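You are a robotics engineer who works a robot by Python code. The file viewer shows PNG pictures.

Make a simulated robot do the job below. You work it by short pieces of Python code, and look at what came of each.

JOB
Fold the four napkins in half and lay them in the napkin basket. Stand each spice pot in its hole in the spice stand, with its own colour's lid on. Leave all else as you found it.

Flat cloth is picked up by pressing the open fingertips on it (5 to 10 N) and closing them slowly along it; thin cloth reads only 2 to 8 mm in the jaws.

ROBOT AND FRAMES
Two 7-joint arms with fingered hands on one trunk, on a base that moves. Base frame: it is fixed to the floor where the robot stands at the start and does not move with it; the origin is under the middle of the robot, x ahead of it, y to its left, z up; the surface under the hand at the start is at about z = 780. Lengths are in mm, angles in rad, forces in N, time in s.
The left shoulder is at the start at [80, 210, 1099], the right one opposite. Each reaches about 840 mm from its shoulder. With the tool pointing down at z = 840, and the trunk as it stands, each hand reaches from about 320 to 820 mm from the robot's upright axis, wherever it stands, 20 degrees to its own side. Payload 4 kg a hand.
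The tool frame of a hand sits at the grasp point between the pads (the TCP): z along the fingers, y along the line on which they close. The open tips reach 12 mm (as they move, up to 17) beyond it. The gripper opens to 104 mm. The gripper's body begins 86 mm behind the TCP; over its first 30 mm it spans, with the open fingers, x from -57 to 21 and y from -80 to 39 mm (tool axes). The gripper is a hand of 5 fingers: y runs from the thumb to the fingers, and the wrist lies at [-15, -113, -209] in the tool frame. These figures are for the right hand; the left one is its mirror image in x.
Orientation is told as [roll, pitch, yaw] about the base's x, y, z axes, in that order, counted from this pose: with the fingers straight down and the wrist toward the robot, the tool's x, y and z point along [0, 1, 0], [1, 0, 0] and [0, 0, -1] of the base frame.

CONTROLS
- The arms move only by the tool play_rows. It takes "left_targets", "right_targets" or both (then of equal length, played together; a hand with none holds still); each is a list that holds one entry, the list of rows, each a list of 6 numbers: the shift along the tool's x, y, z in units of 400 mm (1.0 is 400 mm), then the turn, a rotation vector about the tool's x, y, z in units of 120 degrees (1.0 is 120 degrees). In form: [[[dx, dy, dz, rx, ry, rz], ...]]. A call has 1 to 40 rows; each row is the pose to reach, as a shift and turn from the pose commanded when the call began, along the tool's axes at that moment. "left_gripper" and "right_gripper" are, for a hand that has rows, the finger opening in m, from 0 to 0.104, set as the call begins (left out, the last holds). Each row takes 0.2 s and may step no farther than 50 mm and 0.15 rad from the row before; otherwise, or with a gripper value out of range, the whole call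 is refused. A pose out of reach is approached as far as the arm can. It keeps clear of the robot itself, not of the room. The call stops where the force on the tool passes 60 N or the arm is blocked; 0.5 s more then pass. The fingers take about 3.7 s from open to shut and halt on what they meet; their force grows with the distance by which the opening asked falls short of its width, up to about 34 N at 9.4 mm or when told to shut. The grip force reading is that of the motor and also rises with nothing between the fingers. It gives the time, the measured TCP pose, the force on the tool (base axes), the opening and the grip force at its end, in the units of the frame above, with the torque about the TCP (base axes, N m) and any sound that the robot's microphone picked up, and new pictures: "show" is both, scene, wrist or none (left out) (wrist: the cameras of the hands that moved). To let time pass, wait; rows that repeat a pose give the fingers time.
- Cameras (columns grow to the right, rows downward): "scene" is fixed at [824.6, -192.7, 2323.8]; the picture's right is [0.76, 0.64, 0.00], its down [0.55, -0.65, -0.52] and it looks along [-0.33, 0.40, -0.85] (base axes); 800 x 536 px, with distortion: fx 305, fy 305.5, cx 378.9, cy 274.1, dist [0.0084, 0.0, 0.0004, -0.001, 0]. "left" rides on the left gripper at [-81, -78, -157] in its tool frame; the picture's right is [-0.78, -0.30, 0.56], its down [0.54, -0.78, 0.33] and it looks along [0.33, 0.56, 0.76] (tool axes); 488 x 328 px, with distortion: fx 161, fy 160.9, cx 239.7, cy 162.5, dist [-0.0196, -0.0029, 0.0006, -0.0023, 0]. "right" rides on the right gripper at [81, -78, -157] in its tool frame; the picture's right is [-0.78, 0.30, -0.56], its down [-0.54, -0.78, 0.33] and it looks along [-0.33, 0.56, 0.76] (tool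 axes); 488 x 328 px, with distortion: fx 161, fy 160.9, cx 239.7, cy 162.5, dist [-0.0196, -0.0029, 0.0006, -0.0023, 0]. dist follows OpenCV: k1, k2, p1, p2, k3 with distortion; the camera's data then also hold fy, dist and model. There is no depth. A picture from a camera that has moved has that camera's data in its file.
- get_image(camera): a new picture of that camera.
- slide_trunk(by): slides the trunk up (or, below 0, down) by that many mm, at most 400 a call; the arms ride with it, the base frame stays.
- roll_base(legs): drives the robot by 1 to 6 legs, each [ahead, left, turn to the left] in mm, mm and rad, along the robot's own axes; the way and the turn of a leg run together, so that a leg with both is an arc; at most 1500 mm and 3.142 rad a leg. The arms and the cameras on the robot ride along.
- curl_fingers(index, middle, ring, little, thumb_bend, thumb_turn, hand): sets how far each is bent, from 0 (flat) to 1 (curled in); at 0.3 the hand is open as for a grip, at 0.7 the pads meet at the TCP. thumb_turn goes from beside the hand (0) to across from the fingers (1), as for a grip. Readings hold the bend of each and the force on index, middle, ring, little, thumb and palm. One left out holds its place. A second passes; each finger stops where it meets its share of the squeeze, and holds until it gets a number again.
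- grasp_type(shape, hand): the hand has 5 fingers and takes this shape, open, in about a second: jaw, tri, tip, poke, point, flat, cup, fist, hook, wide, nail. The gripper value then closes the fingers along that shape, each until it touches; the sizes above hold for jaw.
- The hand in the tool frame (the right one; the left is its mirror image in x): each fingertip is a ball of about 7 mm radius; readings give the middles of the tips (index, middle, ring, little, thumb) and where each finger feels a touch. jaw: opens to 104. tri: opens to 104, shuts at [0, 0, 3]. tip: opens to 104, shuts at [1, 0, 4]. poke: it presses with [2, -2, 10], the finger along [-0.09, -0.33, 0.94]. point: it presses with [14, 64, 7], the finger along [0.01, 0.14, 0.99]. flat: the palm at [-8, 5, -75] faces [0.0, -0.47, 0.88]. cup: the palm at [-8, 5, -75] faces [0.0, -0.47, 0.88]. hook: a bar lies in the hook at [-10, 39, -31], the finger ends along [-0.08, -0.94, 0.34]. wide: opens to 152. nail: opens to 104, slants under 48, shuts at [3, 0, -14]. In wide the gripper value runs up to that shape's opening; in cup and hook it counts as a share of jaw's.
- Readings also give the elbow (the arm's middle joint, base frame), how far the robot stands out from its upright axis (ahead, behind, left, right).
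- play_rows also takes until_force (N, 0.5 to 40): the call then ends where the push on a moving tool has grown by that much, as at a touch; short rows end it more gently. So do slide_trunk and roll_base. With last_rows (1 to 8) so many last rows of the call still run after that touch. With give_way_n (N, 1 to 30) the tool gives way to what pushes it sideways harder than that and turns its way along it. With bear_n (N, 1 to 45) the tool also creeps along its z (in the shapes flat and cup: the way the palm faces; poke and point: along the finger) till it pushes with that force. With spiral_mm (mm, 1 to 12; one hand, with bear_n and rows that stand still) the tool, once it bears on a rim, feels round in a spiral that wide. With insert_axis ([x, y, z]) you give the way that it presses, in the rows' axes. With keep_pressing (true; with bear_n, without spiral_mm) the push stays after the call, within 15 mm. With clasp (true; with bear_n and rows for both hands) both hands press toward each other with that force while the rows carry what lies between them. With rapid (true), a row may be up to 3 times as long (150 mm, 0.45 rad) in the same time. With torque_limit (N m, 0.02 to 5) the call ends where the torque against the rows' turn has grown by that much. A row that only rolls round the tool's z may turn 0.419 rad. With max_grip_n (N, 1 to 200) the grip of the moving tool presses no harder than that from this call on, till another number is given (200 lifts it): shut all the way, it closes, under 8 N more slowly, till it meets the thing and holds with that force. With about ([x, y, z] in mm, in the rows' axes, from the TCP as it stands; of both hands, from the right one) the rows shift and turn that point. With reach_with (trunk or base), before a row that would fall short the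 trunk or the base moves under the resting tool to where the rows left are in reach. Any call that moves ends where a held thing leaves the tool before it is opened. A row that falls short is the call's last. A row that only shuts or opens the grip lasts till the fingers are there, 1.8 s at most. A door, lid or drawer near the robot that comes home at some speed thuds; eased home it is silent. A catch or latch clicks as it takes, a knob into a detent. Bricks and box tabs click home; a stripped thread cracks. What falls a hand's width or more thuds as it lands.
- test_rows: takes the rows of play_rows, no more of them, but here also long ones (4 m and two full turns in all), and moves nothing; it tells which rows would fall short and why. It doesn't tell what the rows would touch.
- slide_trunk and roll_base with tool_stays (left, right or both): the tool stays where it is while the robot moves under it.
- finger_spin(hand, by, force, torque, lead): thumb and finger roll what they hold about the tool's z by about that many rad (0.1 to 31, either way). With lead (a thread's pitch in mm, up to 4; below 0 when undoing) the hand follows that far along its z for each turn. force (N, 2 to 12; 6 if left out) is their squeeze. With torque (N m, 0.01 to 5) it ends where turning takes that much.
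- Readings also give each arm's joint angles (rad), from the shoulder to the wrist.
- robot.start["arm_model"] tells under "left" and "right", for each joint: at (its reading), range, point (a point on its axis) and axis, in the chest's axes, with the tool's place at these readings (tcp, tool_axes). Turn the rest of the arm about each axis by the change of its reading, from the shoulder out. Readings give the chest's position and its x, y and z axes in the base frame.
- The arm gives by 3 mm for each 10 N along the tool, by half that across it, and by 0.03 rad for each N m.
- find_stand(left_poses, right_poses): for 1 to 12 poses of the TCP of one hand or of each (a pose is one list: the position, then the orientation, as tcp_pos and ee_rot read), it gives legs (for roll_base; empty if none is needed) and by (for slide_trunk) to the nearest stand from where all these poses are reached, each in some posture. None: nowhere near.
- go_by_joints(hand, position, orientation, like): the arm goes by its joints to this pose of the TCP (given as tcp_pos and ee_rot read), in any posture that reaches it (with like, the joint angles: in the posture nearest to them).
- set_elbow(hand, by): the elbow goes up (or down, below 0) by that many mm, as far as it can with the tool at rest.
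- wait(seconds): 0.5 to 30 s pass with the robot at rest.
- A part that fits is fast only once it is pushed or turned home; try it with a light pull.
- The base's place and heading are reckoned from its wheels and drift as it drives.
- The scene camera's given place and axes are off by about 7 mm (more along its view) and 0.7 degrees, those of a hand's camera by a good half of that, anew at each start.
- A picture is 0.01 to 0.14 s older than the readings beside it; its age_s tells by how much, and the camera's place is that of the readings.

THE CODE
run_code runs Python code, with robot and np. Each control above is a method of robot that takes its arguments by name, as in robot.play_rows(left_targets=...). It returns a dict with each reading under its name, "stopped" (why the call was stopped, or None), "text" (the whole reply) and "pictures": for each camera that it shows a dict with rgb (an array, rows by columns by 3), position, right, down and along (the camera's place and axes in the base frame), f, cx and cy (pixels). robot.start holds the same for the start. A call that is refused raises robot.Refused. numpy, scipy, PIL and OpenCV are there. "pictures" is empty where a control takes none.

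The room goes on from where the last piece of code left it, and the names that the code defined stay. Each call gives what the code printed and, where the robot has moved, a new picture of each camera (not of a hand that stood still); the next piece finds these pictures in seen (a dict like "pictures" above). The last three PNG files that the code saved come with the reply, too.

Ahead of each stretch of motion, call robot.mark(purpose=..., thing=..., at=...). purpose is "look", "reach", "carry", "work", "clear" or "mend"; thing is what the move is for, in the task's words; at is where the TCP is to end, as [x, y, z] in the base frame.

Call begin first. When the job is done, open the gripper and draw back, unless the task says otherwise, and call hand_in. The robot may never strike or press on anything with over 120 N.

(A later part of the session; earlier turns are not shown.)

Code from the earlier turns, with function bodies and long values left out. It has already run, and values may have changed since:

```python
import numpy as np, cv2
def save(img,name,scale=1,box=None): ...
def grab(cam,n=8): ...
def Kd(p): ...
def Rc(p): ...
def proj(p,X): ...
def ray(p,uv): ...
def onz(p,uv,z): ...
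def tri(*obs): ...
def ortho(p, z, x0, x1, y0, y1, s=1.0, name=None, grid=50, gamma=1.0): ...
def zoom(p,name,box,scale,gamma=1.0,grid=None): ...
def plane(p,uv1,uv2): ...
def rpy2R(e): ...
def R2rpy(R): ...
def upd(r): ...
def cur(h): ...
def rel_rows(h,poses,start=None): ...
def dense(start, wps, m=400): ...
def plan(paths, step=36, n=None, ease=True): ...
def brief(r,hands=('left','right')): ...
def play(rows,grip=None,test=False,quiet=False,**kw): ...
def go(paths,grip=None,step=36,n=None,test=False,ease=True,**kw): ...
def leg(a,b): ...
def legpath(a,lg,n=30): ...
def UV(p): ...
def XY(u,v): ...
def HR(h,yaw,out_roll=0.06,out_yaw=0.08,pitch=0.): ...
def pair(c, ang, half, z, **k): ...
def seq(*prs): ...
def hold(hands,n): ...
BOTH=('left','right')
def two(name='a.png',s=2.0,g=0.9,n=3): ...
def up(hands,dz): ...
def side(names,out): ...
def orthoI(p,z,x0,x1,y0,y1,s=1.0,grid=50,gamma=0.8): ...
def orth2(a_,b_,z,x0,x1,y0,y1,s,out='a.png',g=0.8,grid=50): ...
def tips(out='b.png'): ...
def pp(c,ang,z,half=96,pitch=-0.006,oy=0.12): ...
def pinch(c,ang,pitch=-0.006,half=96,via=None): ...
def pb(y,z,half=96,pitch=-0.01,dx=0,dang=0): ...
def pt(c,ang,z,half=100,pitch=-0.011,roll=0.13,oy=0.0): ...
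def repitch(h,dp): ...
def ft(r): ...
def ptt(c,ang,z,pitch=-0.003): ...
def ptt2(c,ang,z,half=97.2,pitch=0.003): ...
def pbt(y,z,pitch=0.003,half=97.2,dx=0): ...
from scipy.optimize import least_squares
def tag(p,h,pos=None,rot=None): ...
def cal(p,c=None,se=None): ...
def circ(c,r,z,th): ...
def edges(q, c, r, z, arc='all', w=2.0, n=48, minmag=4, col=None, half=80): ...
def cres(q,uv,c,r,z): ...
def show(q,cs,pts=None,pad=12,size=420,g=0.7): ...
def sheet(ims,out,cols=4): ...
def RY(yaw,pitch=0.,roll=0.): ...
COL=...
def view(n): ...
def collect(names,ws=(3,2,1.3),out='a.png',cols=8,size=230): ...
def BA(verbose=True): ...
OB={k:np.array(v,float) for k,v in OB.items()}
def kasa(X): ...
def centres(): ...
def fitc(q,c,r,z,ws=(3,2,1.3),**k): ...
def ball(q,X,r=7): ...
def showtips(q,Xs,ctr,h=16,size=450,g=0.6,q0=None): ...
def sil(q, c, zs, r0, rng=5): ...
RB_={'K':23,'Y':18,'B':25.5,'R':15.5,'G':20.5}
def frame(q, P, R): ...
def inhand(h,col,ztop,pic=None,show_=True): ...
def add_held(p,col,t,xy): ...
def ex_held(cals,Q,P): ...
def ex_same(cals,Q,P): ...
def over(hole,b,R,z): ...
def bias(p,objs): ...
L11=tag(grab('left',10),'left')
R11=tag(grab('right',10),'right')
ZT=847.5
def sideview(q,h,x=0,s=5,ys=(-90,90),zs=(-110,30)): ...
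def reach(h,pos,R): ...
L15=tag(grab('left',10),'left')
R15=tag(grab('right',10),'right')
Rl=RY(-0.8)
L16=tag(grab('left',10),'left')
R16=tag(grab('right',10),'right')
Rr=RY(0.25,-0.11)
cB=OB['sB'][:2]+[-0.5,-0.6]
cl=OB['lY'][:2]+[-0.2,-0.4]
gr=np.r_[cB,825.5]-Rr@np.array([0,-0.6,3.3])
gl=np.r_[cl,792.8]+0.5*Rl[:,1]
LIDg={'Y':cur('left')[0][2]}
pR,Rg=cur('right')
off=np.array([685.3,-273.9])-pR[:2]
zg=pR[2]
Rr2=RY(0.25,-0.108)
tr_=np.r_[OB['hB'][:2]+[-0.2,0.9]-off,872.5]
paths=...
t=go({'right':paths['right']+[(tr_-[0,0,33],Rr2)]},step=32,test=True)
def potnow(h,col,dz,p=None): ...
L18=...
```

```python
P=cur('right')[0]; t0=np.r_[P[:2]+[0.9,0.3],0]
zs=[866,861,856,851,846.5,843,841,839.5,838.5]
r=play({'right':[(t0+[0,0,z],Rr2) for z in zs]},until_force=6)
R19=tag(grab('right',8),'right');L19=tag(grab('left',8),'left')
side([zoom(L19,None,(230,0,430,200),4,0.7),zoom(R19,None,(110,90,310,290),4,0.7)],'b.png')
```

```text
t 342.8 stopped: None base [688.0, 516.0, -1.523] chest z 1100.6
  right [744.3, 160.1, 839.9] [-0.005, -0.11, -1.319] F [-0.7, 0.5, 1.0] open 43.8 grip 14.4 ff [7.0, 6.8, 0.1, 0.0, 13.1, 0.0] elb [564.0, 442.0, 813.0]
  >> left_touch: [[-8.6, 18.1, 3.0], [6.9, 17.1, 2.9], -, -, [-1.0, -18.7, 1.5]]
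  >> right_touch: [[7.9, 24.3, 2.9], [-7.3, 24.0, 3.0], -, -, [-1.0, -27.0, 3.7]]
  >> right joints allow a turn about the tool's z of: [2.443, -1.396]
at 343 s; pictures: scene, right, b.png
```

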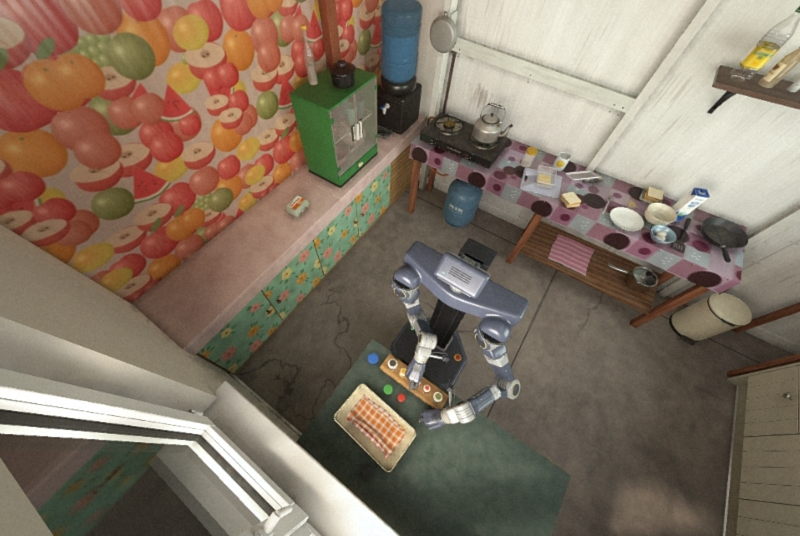

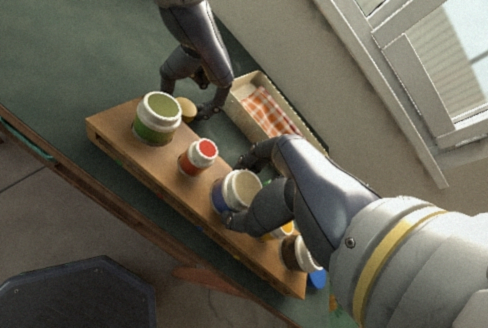

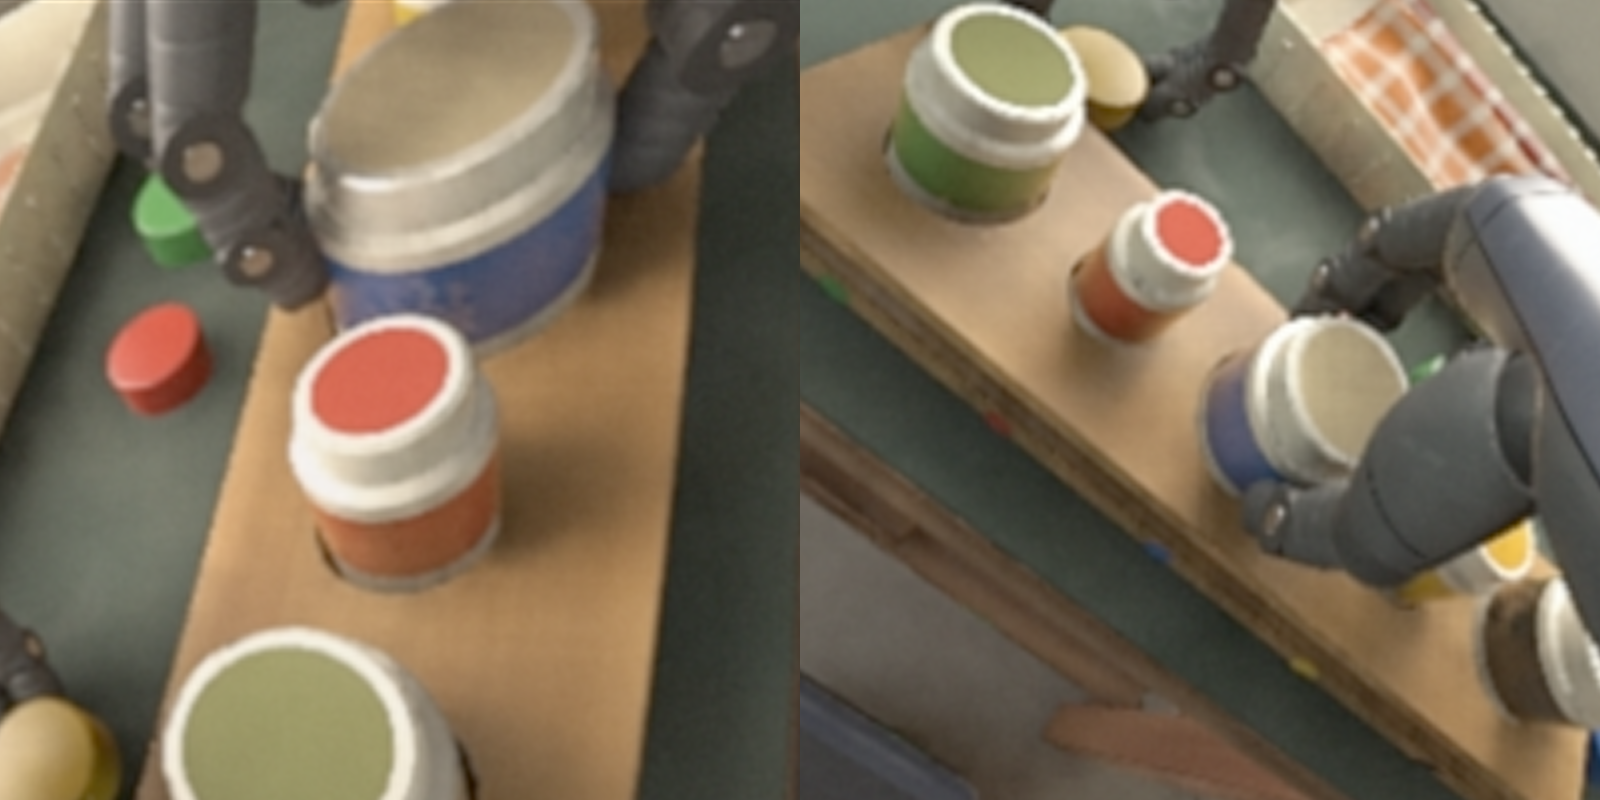

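```python
for c,h in (('Y',(677.5,157)),('G',(866.5,162)),('R',(807.5,161)),('K',(614.5,155.5)),('B',(744,159))):
    OB['p'+c]=np.r_[h,ZT+11.6,OB['s'+c][3]+0.3]; COL['p'+c]=COL['s'+c]
for p in (L11,R11,L15,R15,L16,L18): print(); bias(p,['pY','pG'] if p in (L11,R11) else (['pY','pR','pK'] if p in (L15,R15) else ['pR','pG'])) if False else None
for p,o in ((L11,['pY','pG']),(R11,['pY','pG']),(L15,['pY','pR','pK']),(R15,['pY','pR','pK']),(L18,['pR','pG']),(R19,['pR','pG'])): bias(p,o)
robot.mark(purpose='clear',thing='blue spice pot',at=[744,155,890])
r=play(hold(['right'],3),grip={'right':66},quiet=True)
P,R=cur('right'); r=go({'right':[(P+[0,0,28],R),(P+[-4,-3,50],R)]},n=4,quiet=True)
R20=tag(grab('right',10),'right'); bias(R20,['pB','pR','pG'])
```

```text
left pY [ 0.4 -1.3] 0.1 48
left pG [ 0.8 -0.7] -0.4 48
right pY [ 0.  -0.4] 0.1 48
right pG [0.  0.2] -0.1 48
left pY [ 0.1 -0.8] -0.2 48
left pR [-0.4  0.4] 0.4 48
left pK [-0.4  0.2] 0.3 48
right pY [ 0.4 -0.2] -0.1 48
right pR [-0.7  1. ] 0.6 48
right pK [-0.1  0.8] 0.3 48
left pR [-1.4  0.2] 0.9 48
left pG [-0.4 -0.6] 0.2 48
right pR [-0.8  1. ] 0.5 48
right pG [0.3 0.1] -0.2 48
right pB [-0.4  1.1] 0.8 48
right pR [-1.   1.2] 0.5 48
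right pG [0.  0.4] -0.2 48
at 346 s; pictures: scene, right
```

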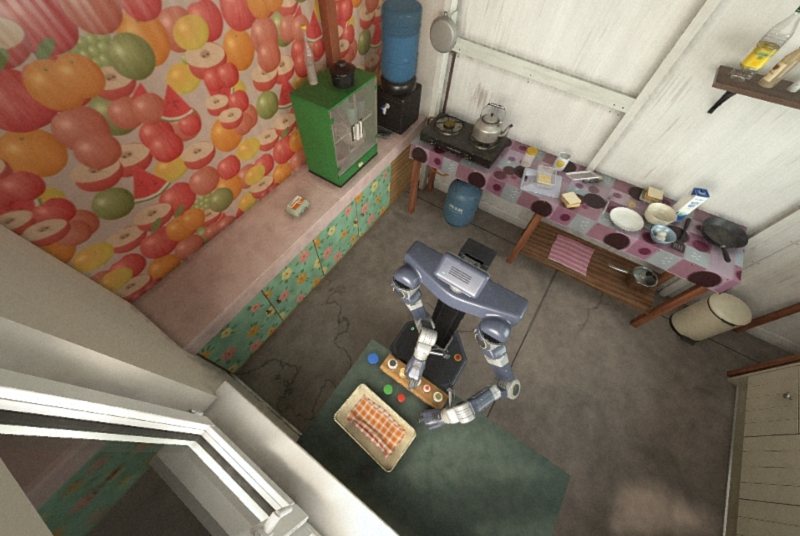

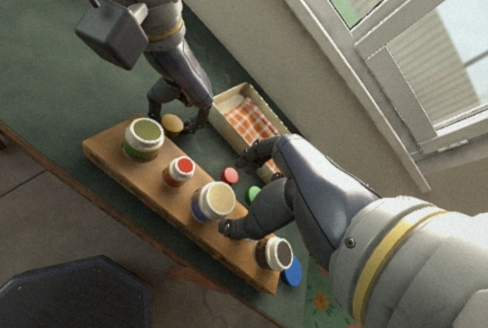

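```python
robot.mark(purpose='carry',thing='yellow lid',at=[678,156,860])
pL,RL0=cur('left'); pR,RR0=cur('right')
Rl=RY(-0.5); Rr=RY(0.3)
tY_=np.r_[OB['pY'][:2]+[0.2,-0.9],884.]-0.4*Rl[:,1]; gB=np.r_[OB['lB'][:2]+[0,0.6],825.]
paths={'left':[(pL+[0,0,50],RY(-0.8)),(np.array([845,82,888.]),RY(-0.72)),(np.array([760,122,900.]),RY(-0.6)),(tY_+[8,-4,8],Rl),(tY_,Rl)],
       'right':[(np.array([680,148,896.]),RY(0.26,-0.08)),(np.array([600,138,894.]),RY(0.28,-0.04)),(np.array([535,130,880.]),Rr),(gB+[0,0,18],Rr),(gB,Rr)]}
t=go({'left':paths['left']+[(tY_-[0,0,26],Rl)],'right':paths['right']+[(gB-[0,0,33],Rr)]},step=30,test=True)
if t['text'].startswith('every'):
    r=go(paths,step=30,grip={'left':0,'right':66},max_grip_n=16)
    L21=tag(grab('left',12),'left');R21=tag(grab('right',12),'right')
    side([zoom(L21,None,(190,90,390,290),4,0.7),zoom(R21,None,(0,40,300,340),800/300,0.7)],'b.png')
```

```text
every row is in reach
left fingertips at the last pose, as now bent (base frame): [[659.0, 141.0, 855.0], [675.0, 133.0, 855.0], [702.0, 148.0, 925.0], [714.0, 144.0, 930.0], [690.0, 177.0, 856.0]]
right fingertips at the last pose, as now bent (base frame): [[536.0, 93.0, 788.0], [518.0, 88.0, 788.0], [489.0, 128.0, 847.0], [478.0, 126.0, 853.0], [502.0, 168.0, 788.0]]
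t 349.7 stopped: None base [688.0, 516.0, -1.523] chest z 1100.1
  left [677.5, 156.5, 885.3] [-0.009, -0.004, -2.07] F [-0.4, 0.6, 0.1] open 30.7 grip 16.1 ff [8.3, 5.9, 0.1, 0.0, 14.6, 0.0] elb [1000.1, 216.0, 936.0]
  right [514.3, 128.7, 824.3] [0.002, -0.003, -1.274] F [-0.8, 0.0, -0.5] open 67.1 grip 0.1 ff [0.0, 0.0, 0.1, 0.0, 0.0, 0.0] elb [601.0, 406.0, 826.0]
  >> left_touch: [[-7.2, 17.8, 4.2], [7.5, 17.3, 2.7], -, -, [-0.9, -19.1, 1.6]]
  >> left joints allow a turn about the tool's z of: [4.014, -1.92]
  >> right joints allow a turn about the tool's z of: [1.92, -0.349]
at 350 s; pictures: scene, right, left, b.png
```

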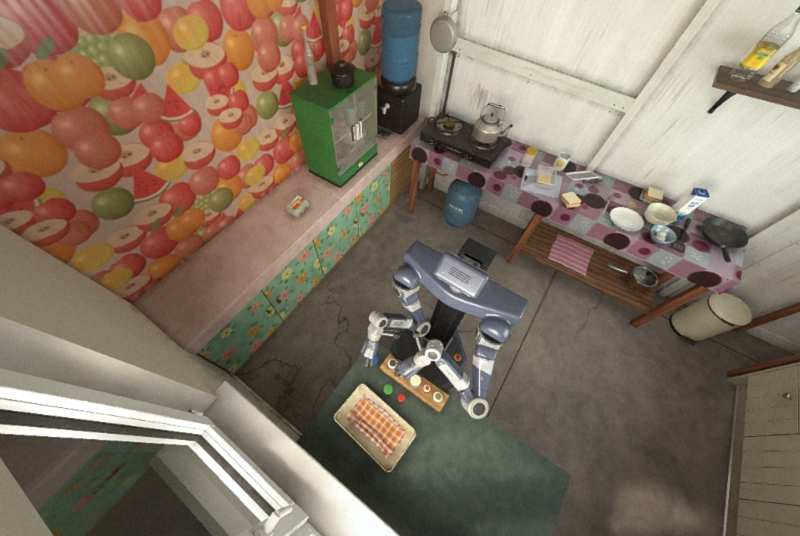

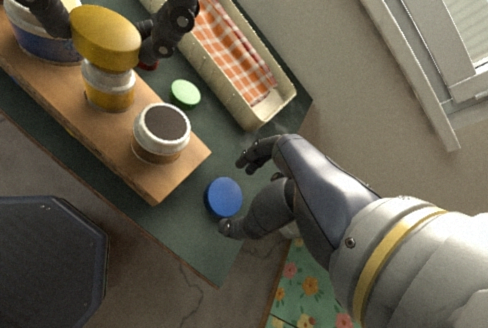

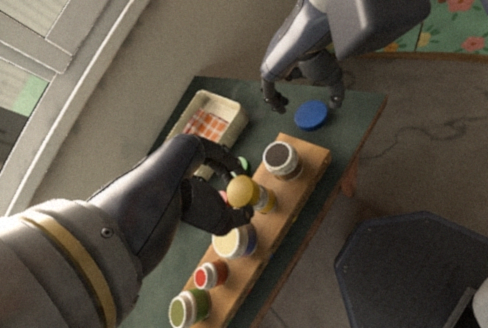

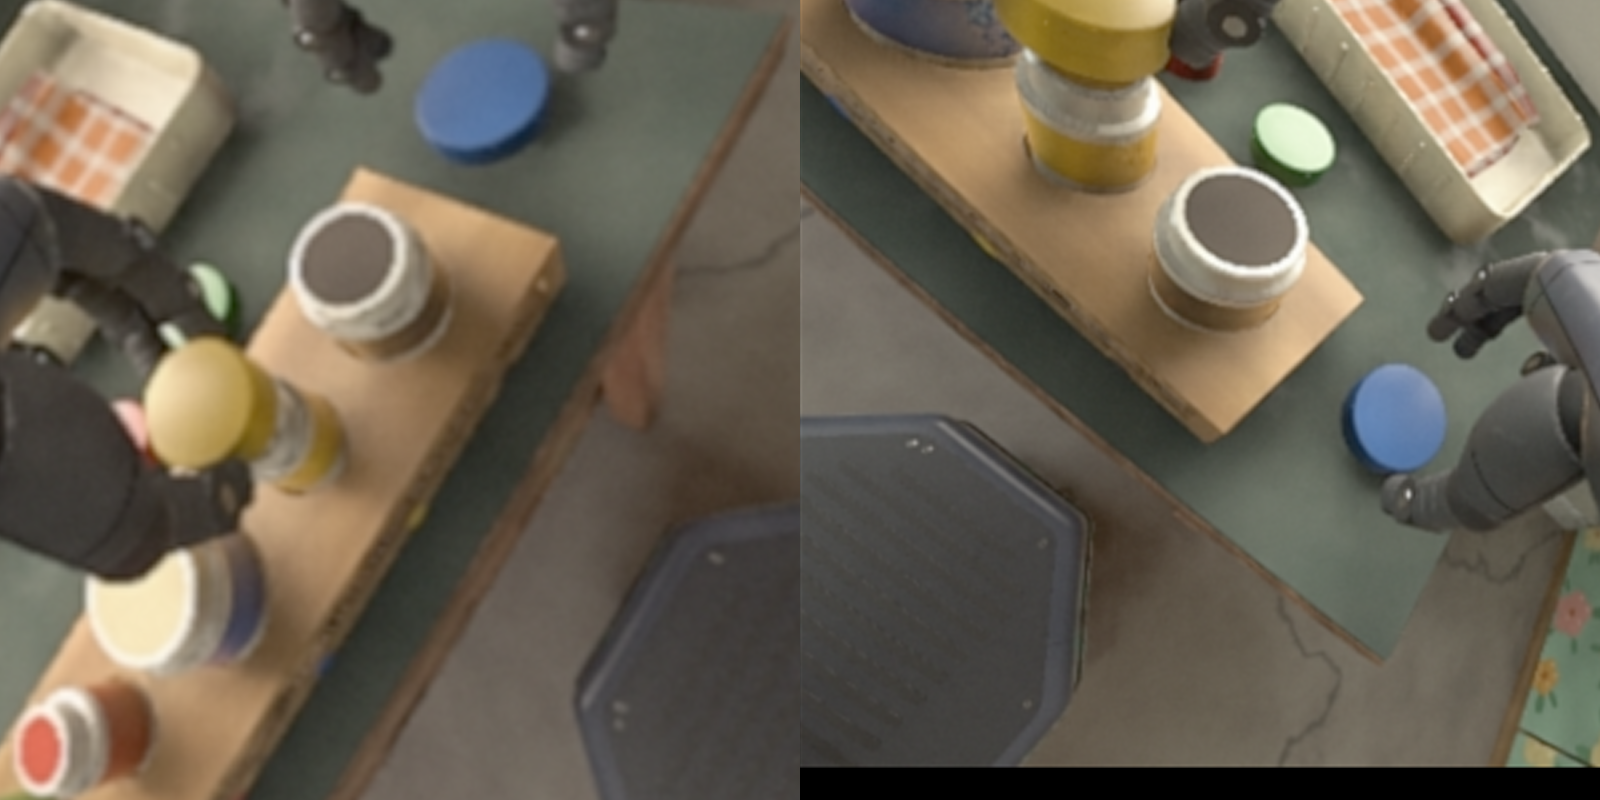

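```python
ZL=OB['lY'][2]
def lidnow(h,col,pics,zg,refs,size=600):
    P=cur(h)[0]; dz=P[2]-zg; ims=[]; out=[]
    for p,rf in zip(pics,refs):
        q=cal(p); d=bias(p,rf)
        c,r,E,e=fitc(q,P[:2],OB['l'+col][3],ZL+dz,ws=(3,2,1.3),col=COL['l'+col],minmag=3)
        print('  ',p['hand'],'lid top',c.round(1),'r',round(r,1),'e',round(e,2),'minus bias',(c-d).round(1),'pot',OB['p'+col][:2].round(1))
        rn=RB_[col]-3
        ims.append(show(q,[(c,r,ZL+dz),(c,r,780.8+dz),(OB['p'+col][:2]+d,rn,OB['p'+col][2]),(OB['p'+col][:2]+d,RB_[col],ZT+11.6-13.5)],E,pad=8,size=size)); out.append(c-d)
    sheet(ims,'a.png'); return out
OB['pY'][:2]=[677.7,156.3]; OB['pK'][:2]=[614.3,156.0]; OB['pB'][:2]=[743.7,159.7]; OB['pR'][:2]=[806.7,161.7]; OB['pG'][:2]=[866.7,161.9]
o=lidnow('left','Y',[L21,R21],LIDg['Y'],[['pK','pR'],['pK']],800)
```

```text
left pK [-0.2 -0.6] 0.1 48
left pR [ 0.3 -0.5] 0.1 48
   left lid top [676.7 156. ] r 19.0 e 0.29 minus bias [676.6 156.6] pot [677.7 156.3]
right pK [0.2 0. ] 0.5 48
   right lid top [677.4 156.7] r 19.0 e 0.13 minus bias [677.2 156.7] pot [677.7 156.3]
at 350 s; pictures: a.png
```

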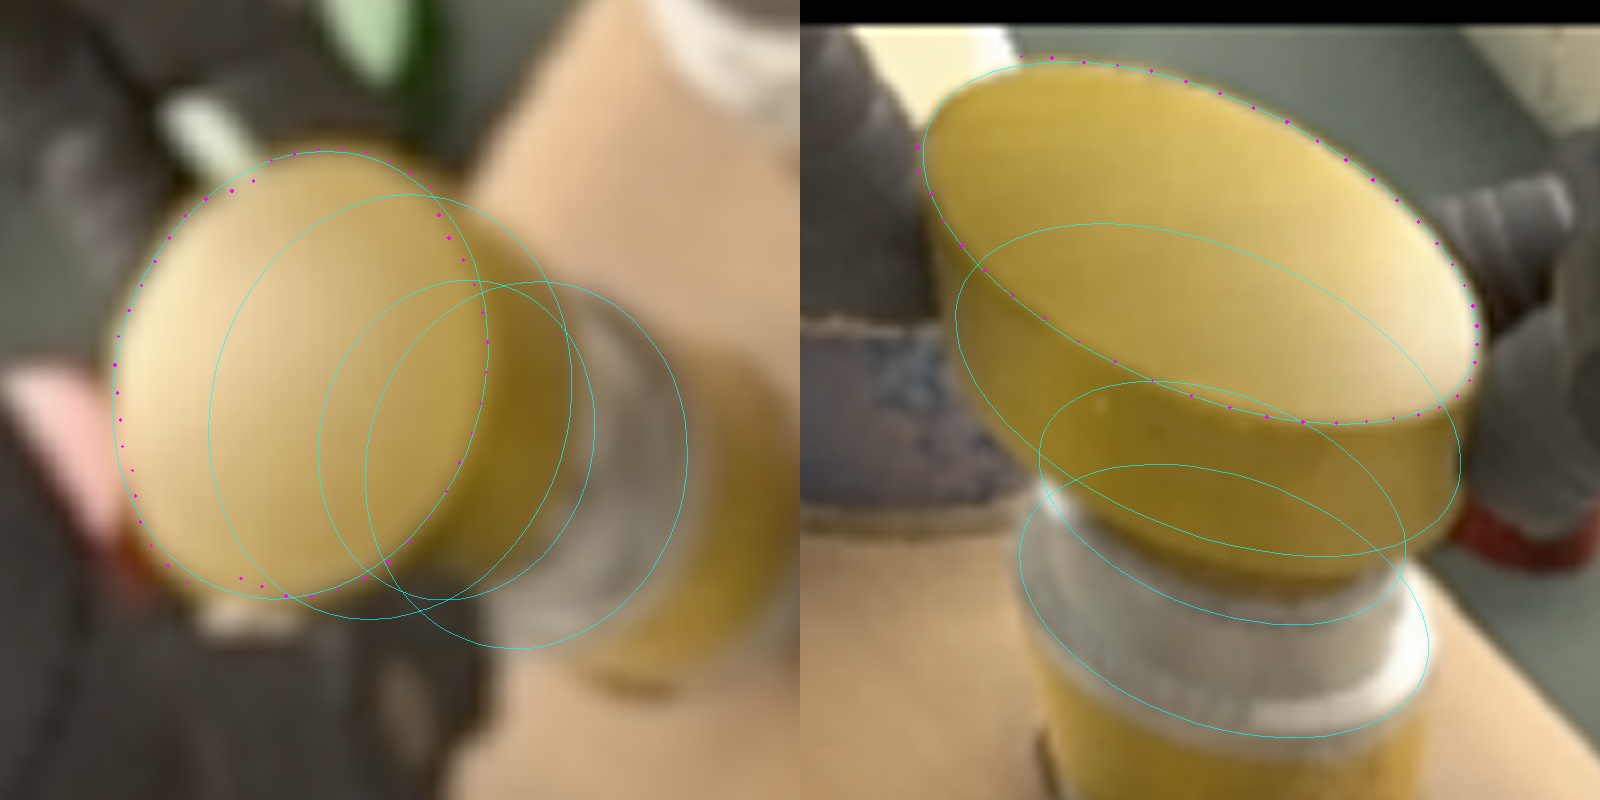

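```python
robot.mark(purpose='work',thing='yellow lid',at=[678,156,860])
P=cur('left')[0]; t0=np.r_[P[:2]+[0.8,-0.4],0]
zs=[880,875.5,872.5,870,867.5,865,862.5,860,858,856]
r=play({'left':[(t0+[0,0,z],Rl) for z in zs]},until_force=6,grip={'left':0},max_grip_n=24)
print(r['left_fingertips'])
L22=tag(grab('left',10),'left');R22=tag(grab('right',10),'right')
o=lidnow('left','Y',[L22,R22],LIDg['Y'],[['pK','pR'],['pK']],800)
```

```text
t 352.3 stopped: stopped in row 10 (left hand): the force on the tool changed by as much as was asked; the commanded pose now lies on the row's line, as far along as the tool got base [688.0, 516.0, -1.523] chest z 1099.7
  left [678.8, 156.5, 860.6] [0.002, 0.0, -2.07] F [0.8, 0.6, 2.1] open 28.8 grip 24.1 ff [13.4, 10.8, 0.0, 0.0, 22.9, 0.1] elb [1008.0, 227.0, 926.0]
  >> left_touch: [[-6.6, 18.1, 3.9], [8.0, 16.2, 2.8], -, -, [-0.1, -19.1, 2.2]]
  >> left joints allow a turn about the tool's z of: [4.014, -1.745]
  >> stopped in row 10 (left hand): the force on the tool changed by as much as was asked; the commanded pose now lies on the row's line, as far along as the tool got
[[-8.2, 21.7, 3.7], [9.2, 20.2, 3.3], [24.9, -4.3, -66.3], [37.4, -6.2, -71.0], [-0.7, -22.5, 3.3]]
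left pK [-0.4 -0.4] 0.1 48
left pR [ 0.3 -0.1] 0.1 48
   left lid top [678.7 155.5] r 19.1 e 0.15 minus bias [678.7 155.8] pot [677.7 156.3]
right pK [0.2 0.2] 0.5 48
   right lid top [679.2 156.3] r 19.0 e 0.1 minus bias [679.  156.2] pot [677.7 156.3]
at 352 s; pictures: scene, left, a.png
```

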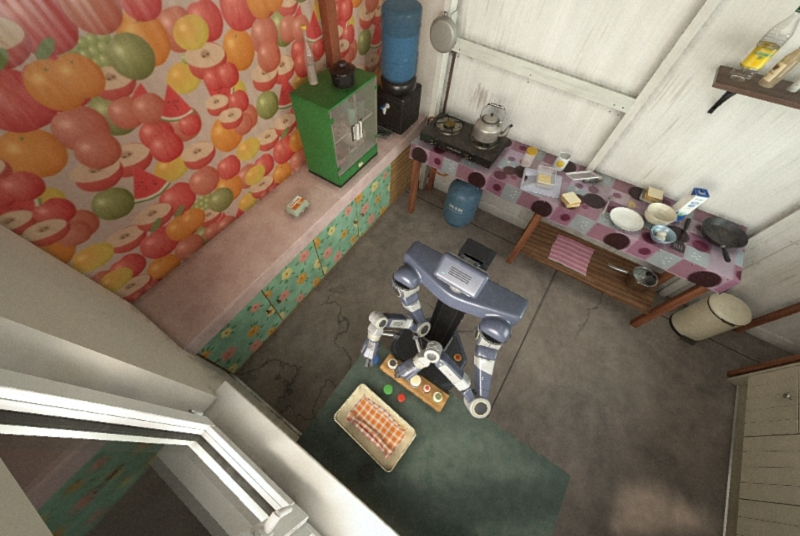

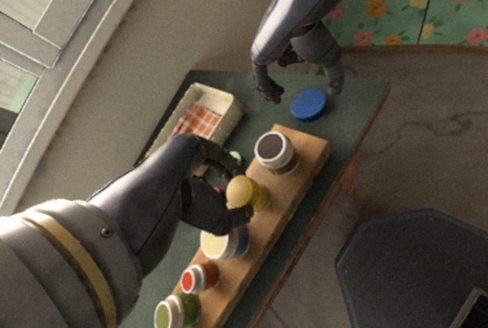

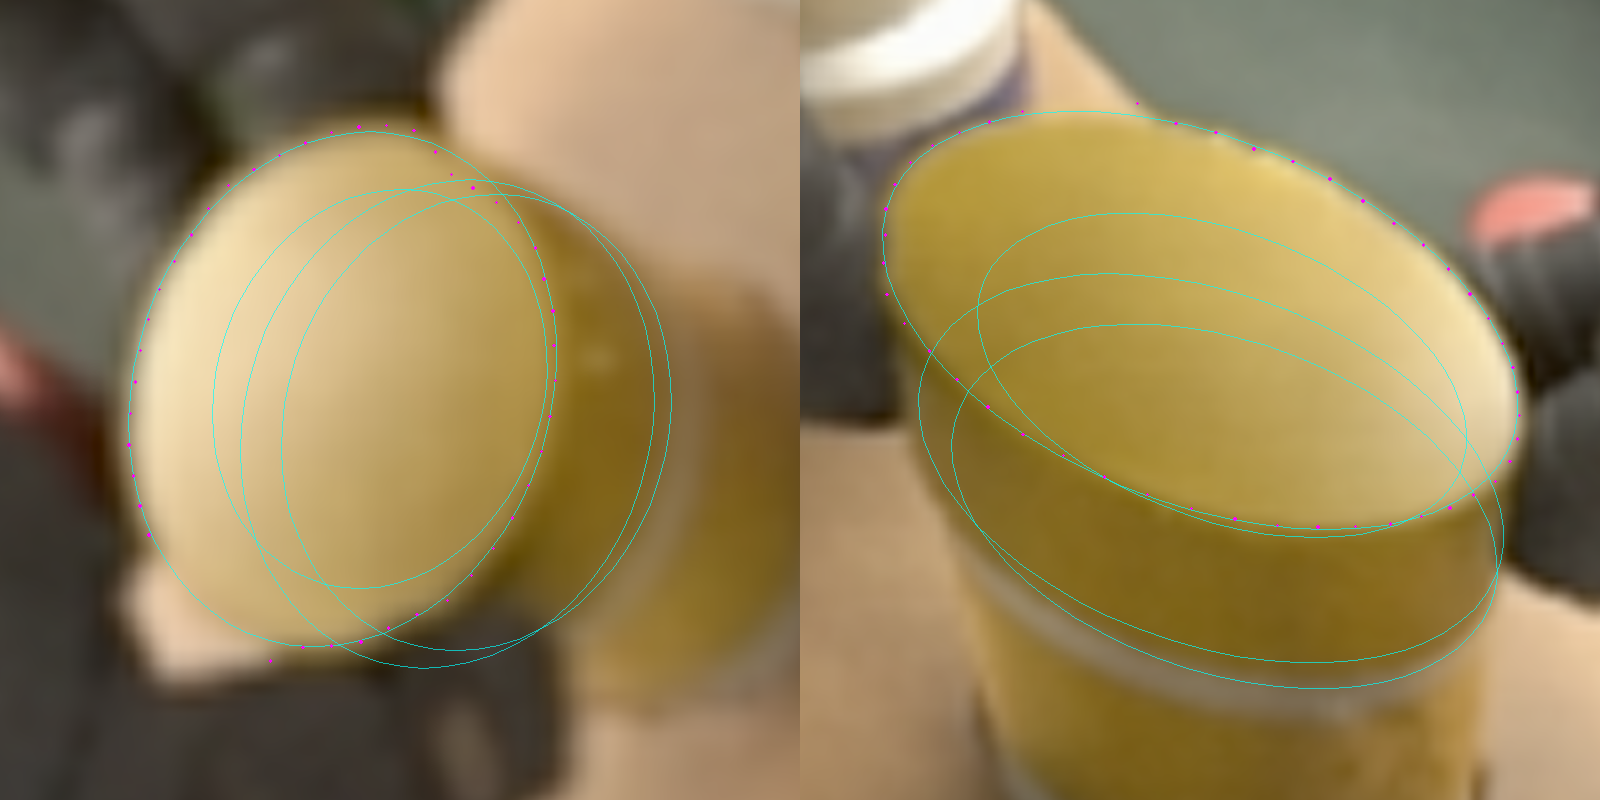

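```python
r=play(hold(['left'],7),bear_n=25)
print(r['left_fingertips']); print([k for k in r if k not in robot.start])
L23=tag(grab('left',10),'left');R23=tag(grab('right',10),'right')
o=lidnow('left','Y',[L23,R23],LIDg['Y'],[['pK','pR'],['pK']],800)
```

```text
t 354.1 stopped: None base [688.0, 516.0, -1.523] chest z 1099.8
  left [679.1, 155.0, 855.0] [0.002, -0.014, -2.068] F [1.2, 0.6, 22.3] open 28.6 grip 24.1 ff [12.7, 12.3, 0.0, 0.0, 25.2, 0.1] elb [1012.0, 233.0, 921.0]
  >> left_mean force: [0.59, 1.31, 18.97]
  >> left_touch: [[-8.9, 17.0, 4.3], [7.9, 15.8, 2.2], -, -, [1.4, -19.1, 3.4]]
  >> right_mean force: [-0.35, 0.11, -0.15]
  >> left joints allow a turn about the tool's z of: [4.014, -0.524]
[[-9.1, 22.2, 4.6], [7.9, 19.6, 2.2], [24.9, -4.3, -66.3], [37.4, -6.2, -71.0], [0.8, -24.1, 3.1]]
['left_mean force', 'left_touch', 'right_mean force', "left joints allow a turn about the tool's z of"]
left pK [-0.4 -0.4] 0.2 48
left pR [-0.2 -0.1] 0.1 48
   left lid top [679.6 151.2] r 19.7 e 0.26 minus bias [679.8 151.4] pot [677.7 156.3]
right pK [0.4 0.1] 0.5 48
   right lid top [683.7 152.5] r 19.7 e 0.16 minus bias [683.3 152.4] pot [677.7 156.3]
at 354 s; pictures: scene, left, a.png
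```

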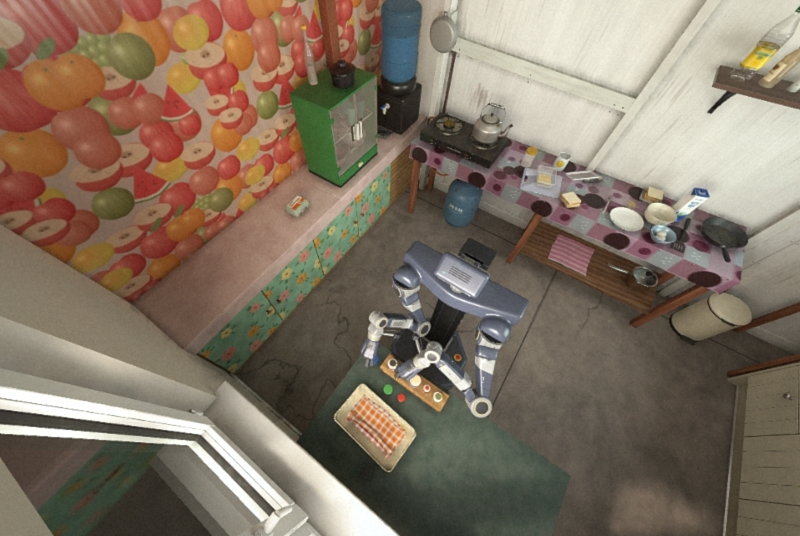

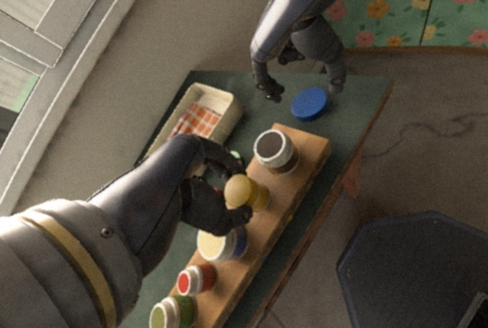

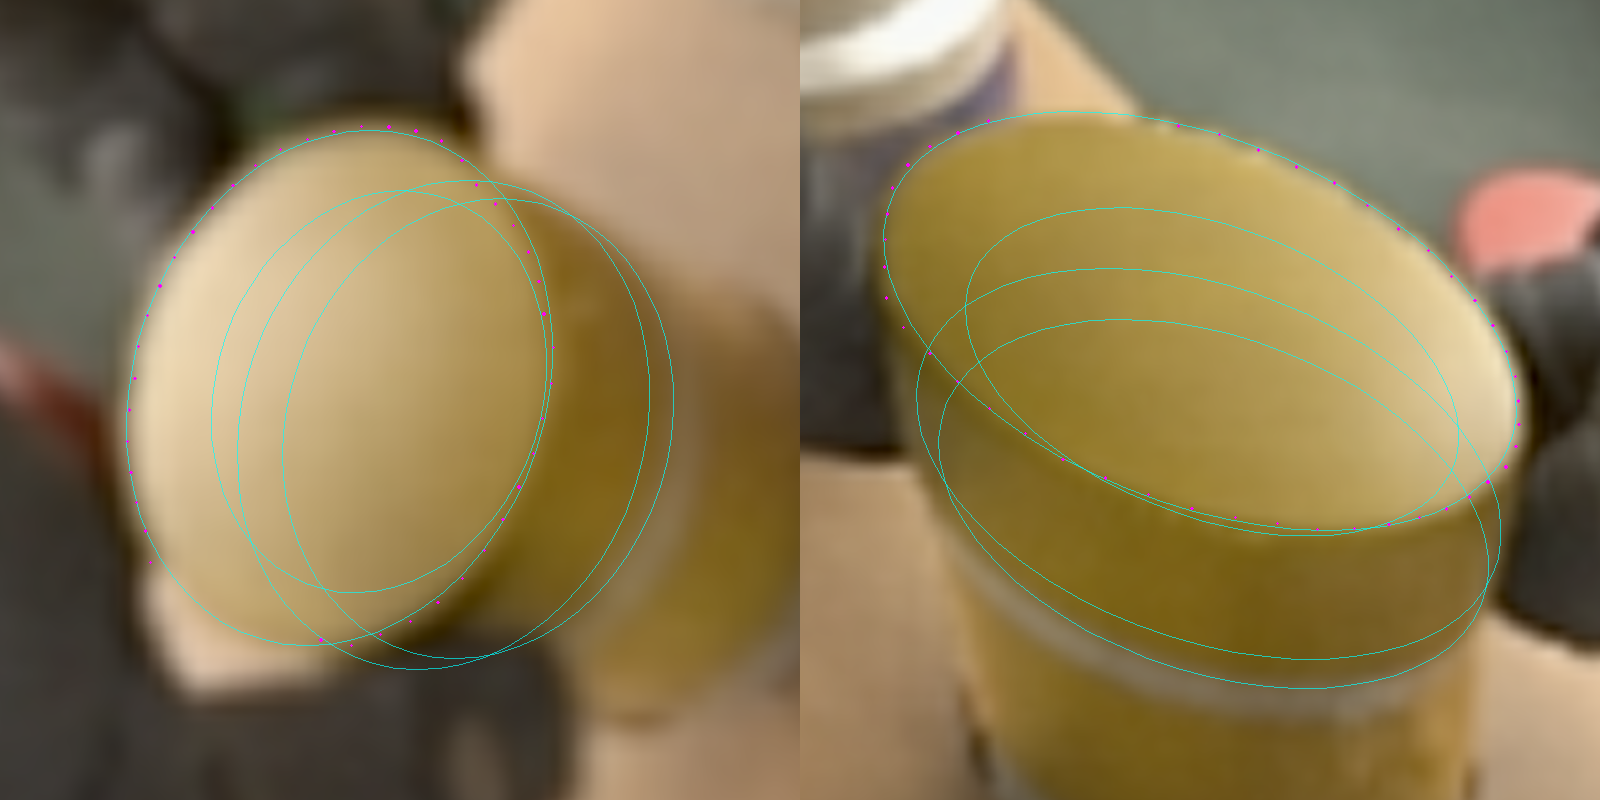

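```python
P,R=cur('left')
r=play({'left':[(P+[0,0,dz],R) for dz in (4,7.5,10.5,13)]})
L24=tag(grab('left',10),'left');R24=tag(grab('right',10),'right')
side([zoom(R23,None,(50,0,170,130),6,0.7),zoom(R24,None,(50,0,170,130),6,0.7)],'a.png')
print(r['text'][:600])
```

```text
t 355.1 stopped: None base [688.0, 516.0, -1.523] chest z 1099.6
  left [678.7, 155.9, 858.8] [0.002, 0.002, -2.07] F [-1.3, 1.2, -0.4] open 27.3 grip 23.7 ff [11.5, 10.3, 0.1, 0.0, 21.7, 0.0] elb [1008.0, 228.0, 924.0]
  >> left_touch: [[-9.5, 17.8, 3.6], [8.1, 16.8, 2.9], -, -, [0.3, -19.2, 2.8]]
  >> left joints allow a turn about the tool's z of: [4.014, -1.745]
time_s: 355.1
left_tcp_pos: [678.7, 155.9, 858.8]
left_ee_rot: [0.002, 0.002, -2.07]
left_ft_force: [-1.3, 1.2, -0.4]
left_wrist_torque: [-0.25, -0.12, 0.42]
left_opening: 27.3
left_gripper_force: 23.7
left_shape: tri
left_bend: [0.58, 0.61, 1.0, 1.0, 0.58, 1.0]
left_finger forces: [11.5, 10.3, 0.1, 0.0, 21.7, 0.0]
left_fingertips: [[-10.8, 22.0, 3.9], [8.2, 19.9, 2.4], [24.9, -4.3, -66.3], [37.4, -6.2, -71.0], [0.9, -23.3, 2.9]]
left_touch: [[-9.5, 17.8, 3.6], [8.1, 16.8, 2.9], -, -, [0.3, -19.2, 2.8]]
left_joint angles: [0.34, 0.958, -1.361, 2.152, 0.552, -1.689, 0.913]
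left_elbow: [1008.0,
at 355 s; pictures: scene, left, a.png
```

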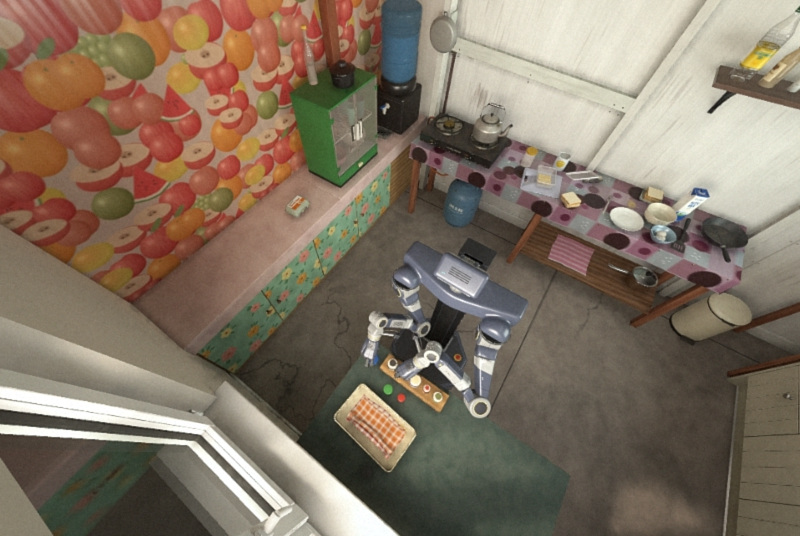

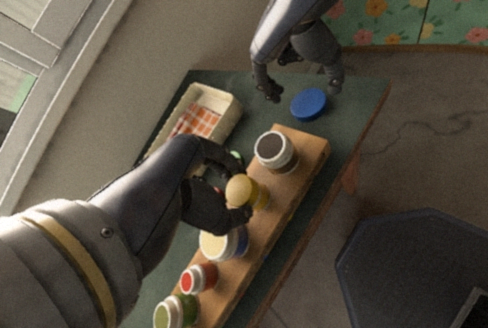

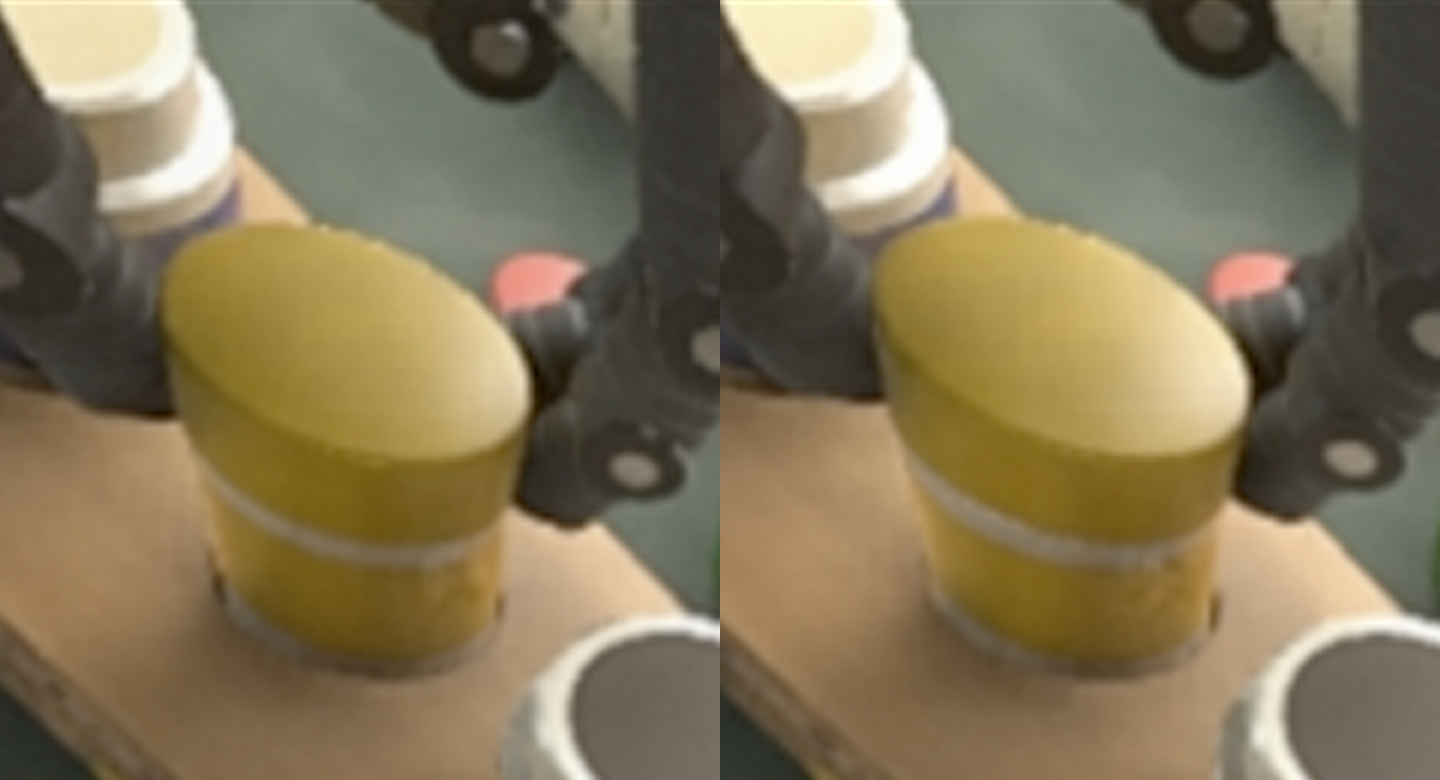

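```python
P,R=cur('left')
r=play({'left':[(P+[0,0,dz],R) for dz in (2,4)]})
L25=tag(grab('left',10),'left');R25=tag(grab('right',10),'right')
side([zoom(R24,None,(50,0,170,130),6,0.7),zoom(R25,None,(50,0,170,130),6,0.7)],'a.png')
```

```text
t 355.8 stopped: None base [688.0, 516.0, -1.523] chest z 1099.7
  left [678.7, 156.1, 863.0] [0.002, 0.0, -2.07] F [-2.2, 1.4, -1.4] open 27.3 grip 23.6 ff [11.5, 10.2, 0.1, 0.1, 21.6, 0.0] elb [1006.0, 226.0, 926.0]
  >> left_touch: [[-9.6, 18.3, 3.8], [7.4, 15.9, 2.9], -, -, [-0.5, -19.2, 3.9]]
  >> left joints allow a turn about the tool's z of: [4.014, -1.745]
at 356 s; pictures: scene, left, a.png
```

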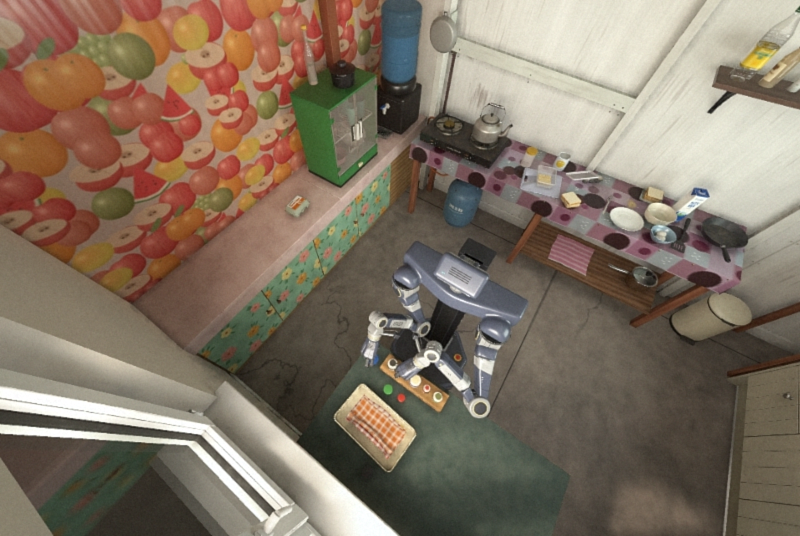

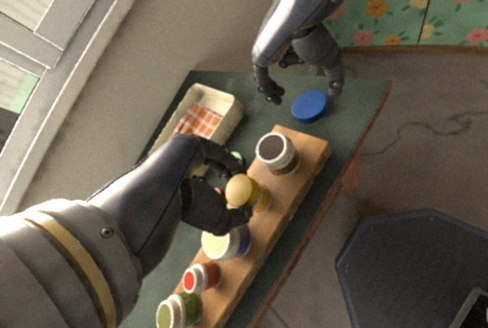

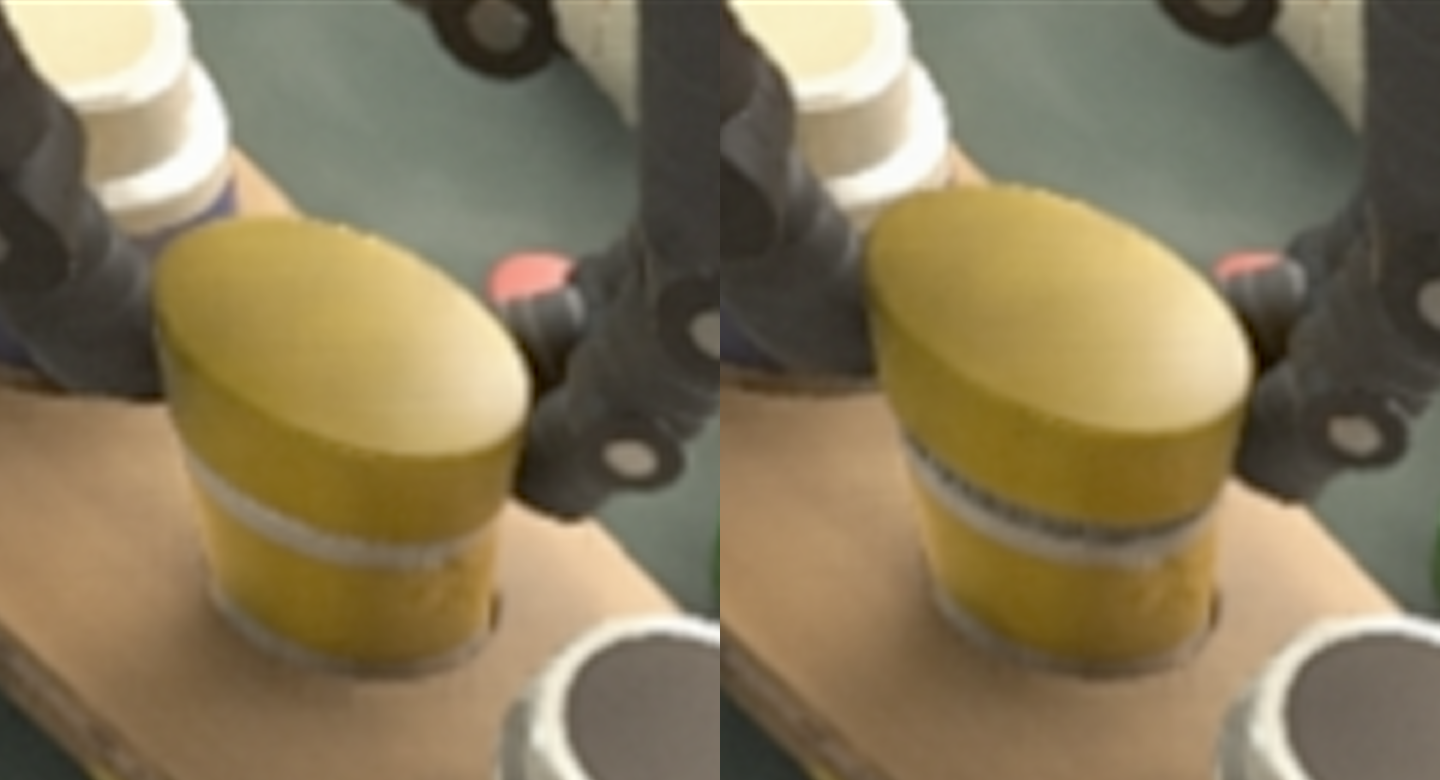

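```python
robot.mark(purpose='mend',thing='yellow lid',at=[678,156,874])
P,R=cur('left'); t0=np.r_[678.3,156.3,0]
r=play({'left':[(t0+[0,0,z],Rl) for z in (869,875,875,870,865,861,858.5,857,855.5)]},until_force=7)
r=play(hold(['left'],2),grip={'left':46},quiet=True)
P,R=cur('left')
r=play({'left':[(P+[0,0,dz],Rl) for dz in (8,18,24)]},quiet=True)
L26=tag(grab('left',10),'left');R26=tag(grab('right',10),'right')
# triangulate the lid's top
def tri_circle(pics,c,r,z,col,zs=np.arange(-5,5.1,1.0)):
    Es=[fitc(cal(p),c,r,z,ws=(3,2,1.3),col=COL[col],minmag=3)[2] for p in pics]; best=[]
    for dz in zs:
        cs=[kasa(onz(cal(p),E,z+dz)[:,:2])[0] for p,E in zip(pics,Es)]; best.append((np.linalg.norm(cs[0]-cs[1]),z+dz,cs))
    b=min(best,key=lambda t:t[0]); print(col,'z',b[1],'gap',round(b[0],2),np.round(b[2],1)); return b
b=tri_circle([L26,R26],(678,156),19.2,863,'lY')
side([zoom(R23,None,(50,0,170,130),6,0.7),zoom(R26,None,(50,0,170,130),6,0.7)],'a.png')
```

```text
t 358.5 stopped: stopped in row 9 (left hand): the force on the tool changed by as much as was asked; the commanded pose now lies on the row's line, as far along as the tool got base [688.0, 516.0, -1.523] chest z 1099.7
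  left [678.2, 156.1, 857.1] [0.004, 0.0, -2.07] F [0.2, 0.0, 2.6] open 27.7 grip 24.0 ff [12.5, 11.7, 0.0, 0.1, 23.1, 0.1] elb [1007.0, 230.0, 921.0]
  >> left_touch: [[-8.4, 17.6, 4.1], [7.2, 16.6, 3.0], -, -, [1.0, -18.8, 2.9]]
  >> left joints allow a turn about the tool's z of: [4.014, -1.745]
  >> stopped in row 9 (left hand): the force on the tool changed by as much as was asked; the commanded pose now lies on the row's line, as far along as the tool got
lY z 864.0 gap 0.59 [[676.7 157.6]
 [677.  158.1]]
at 361 s; pictures: scene, left, a.png
```

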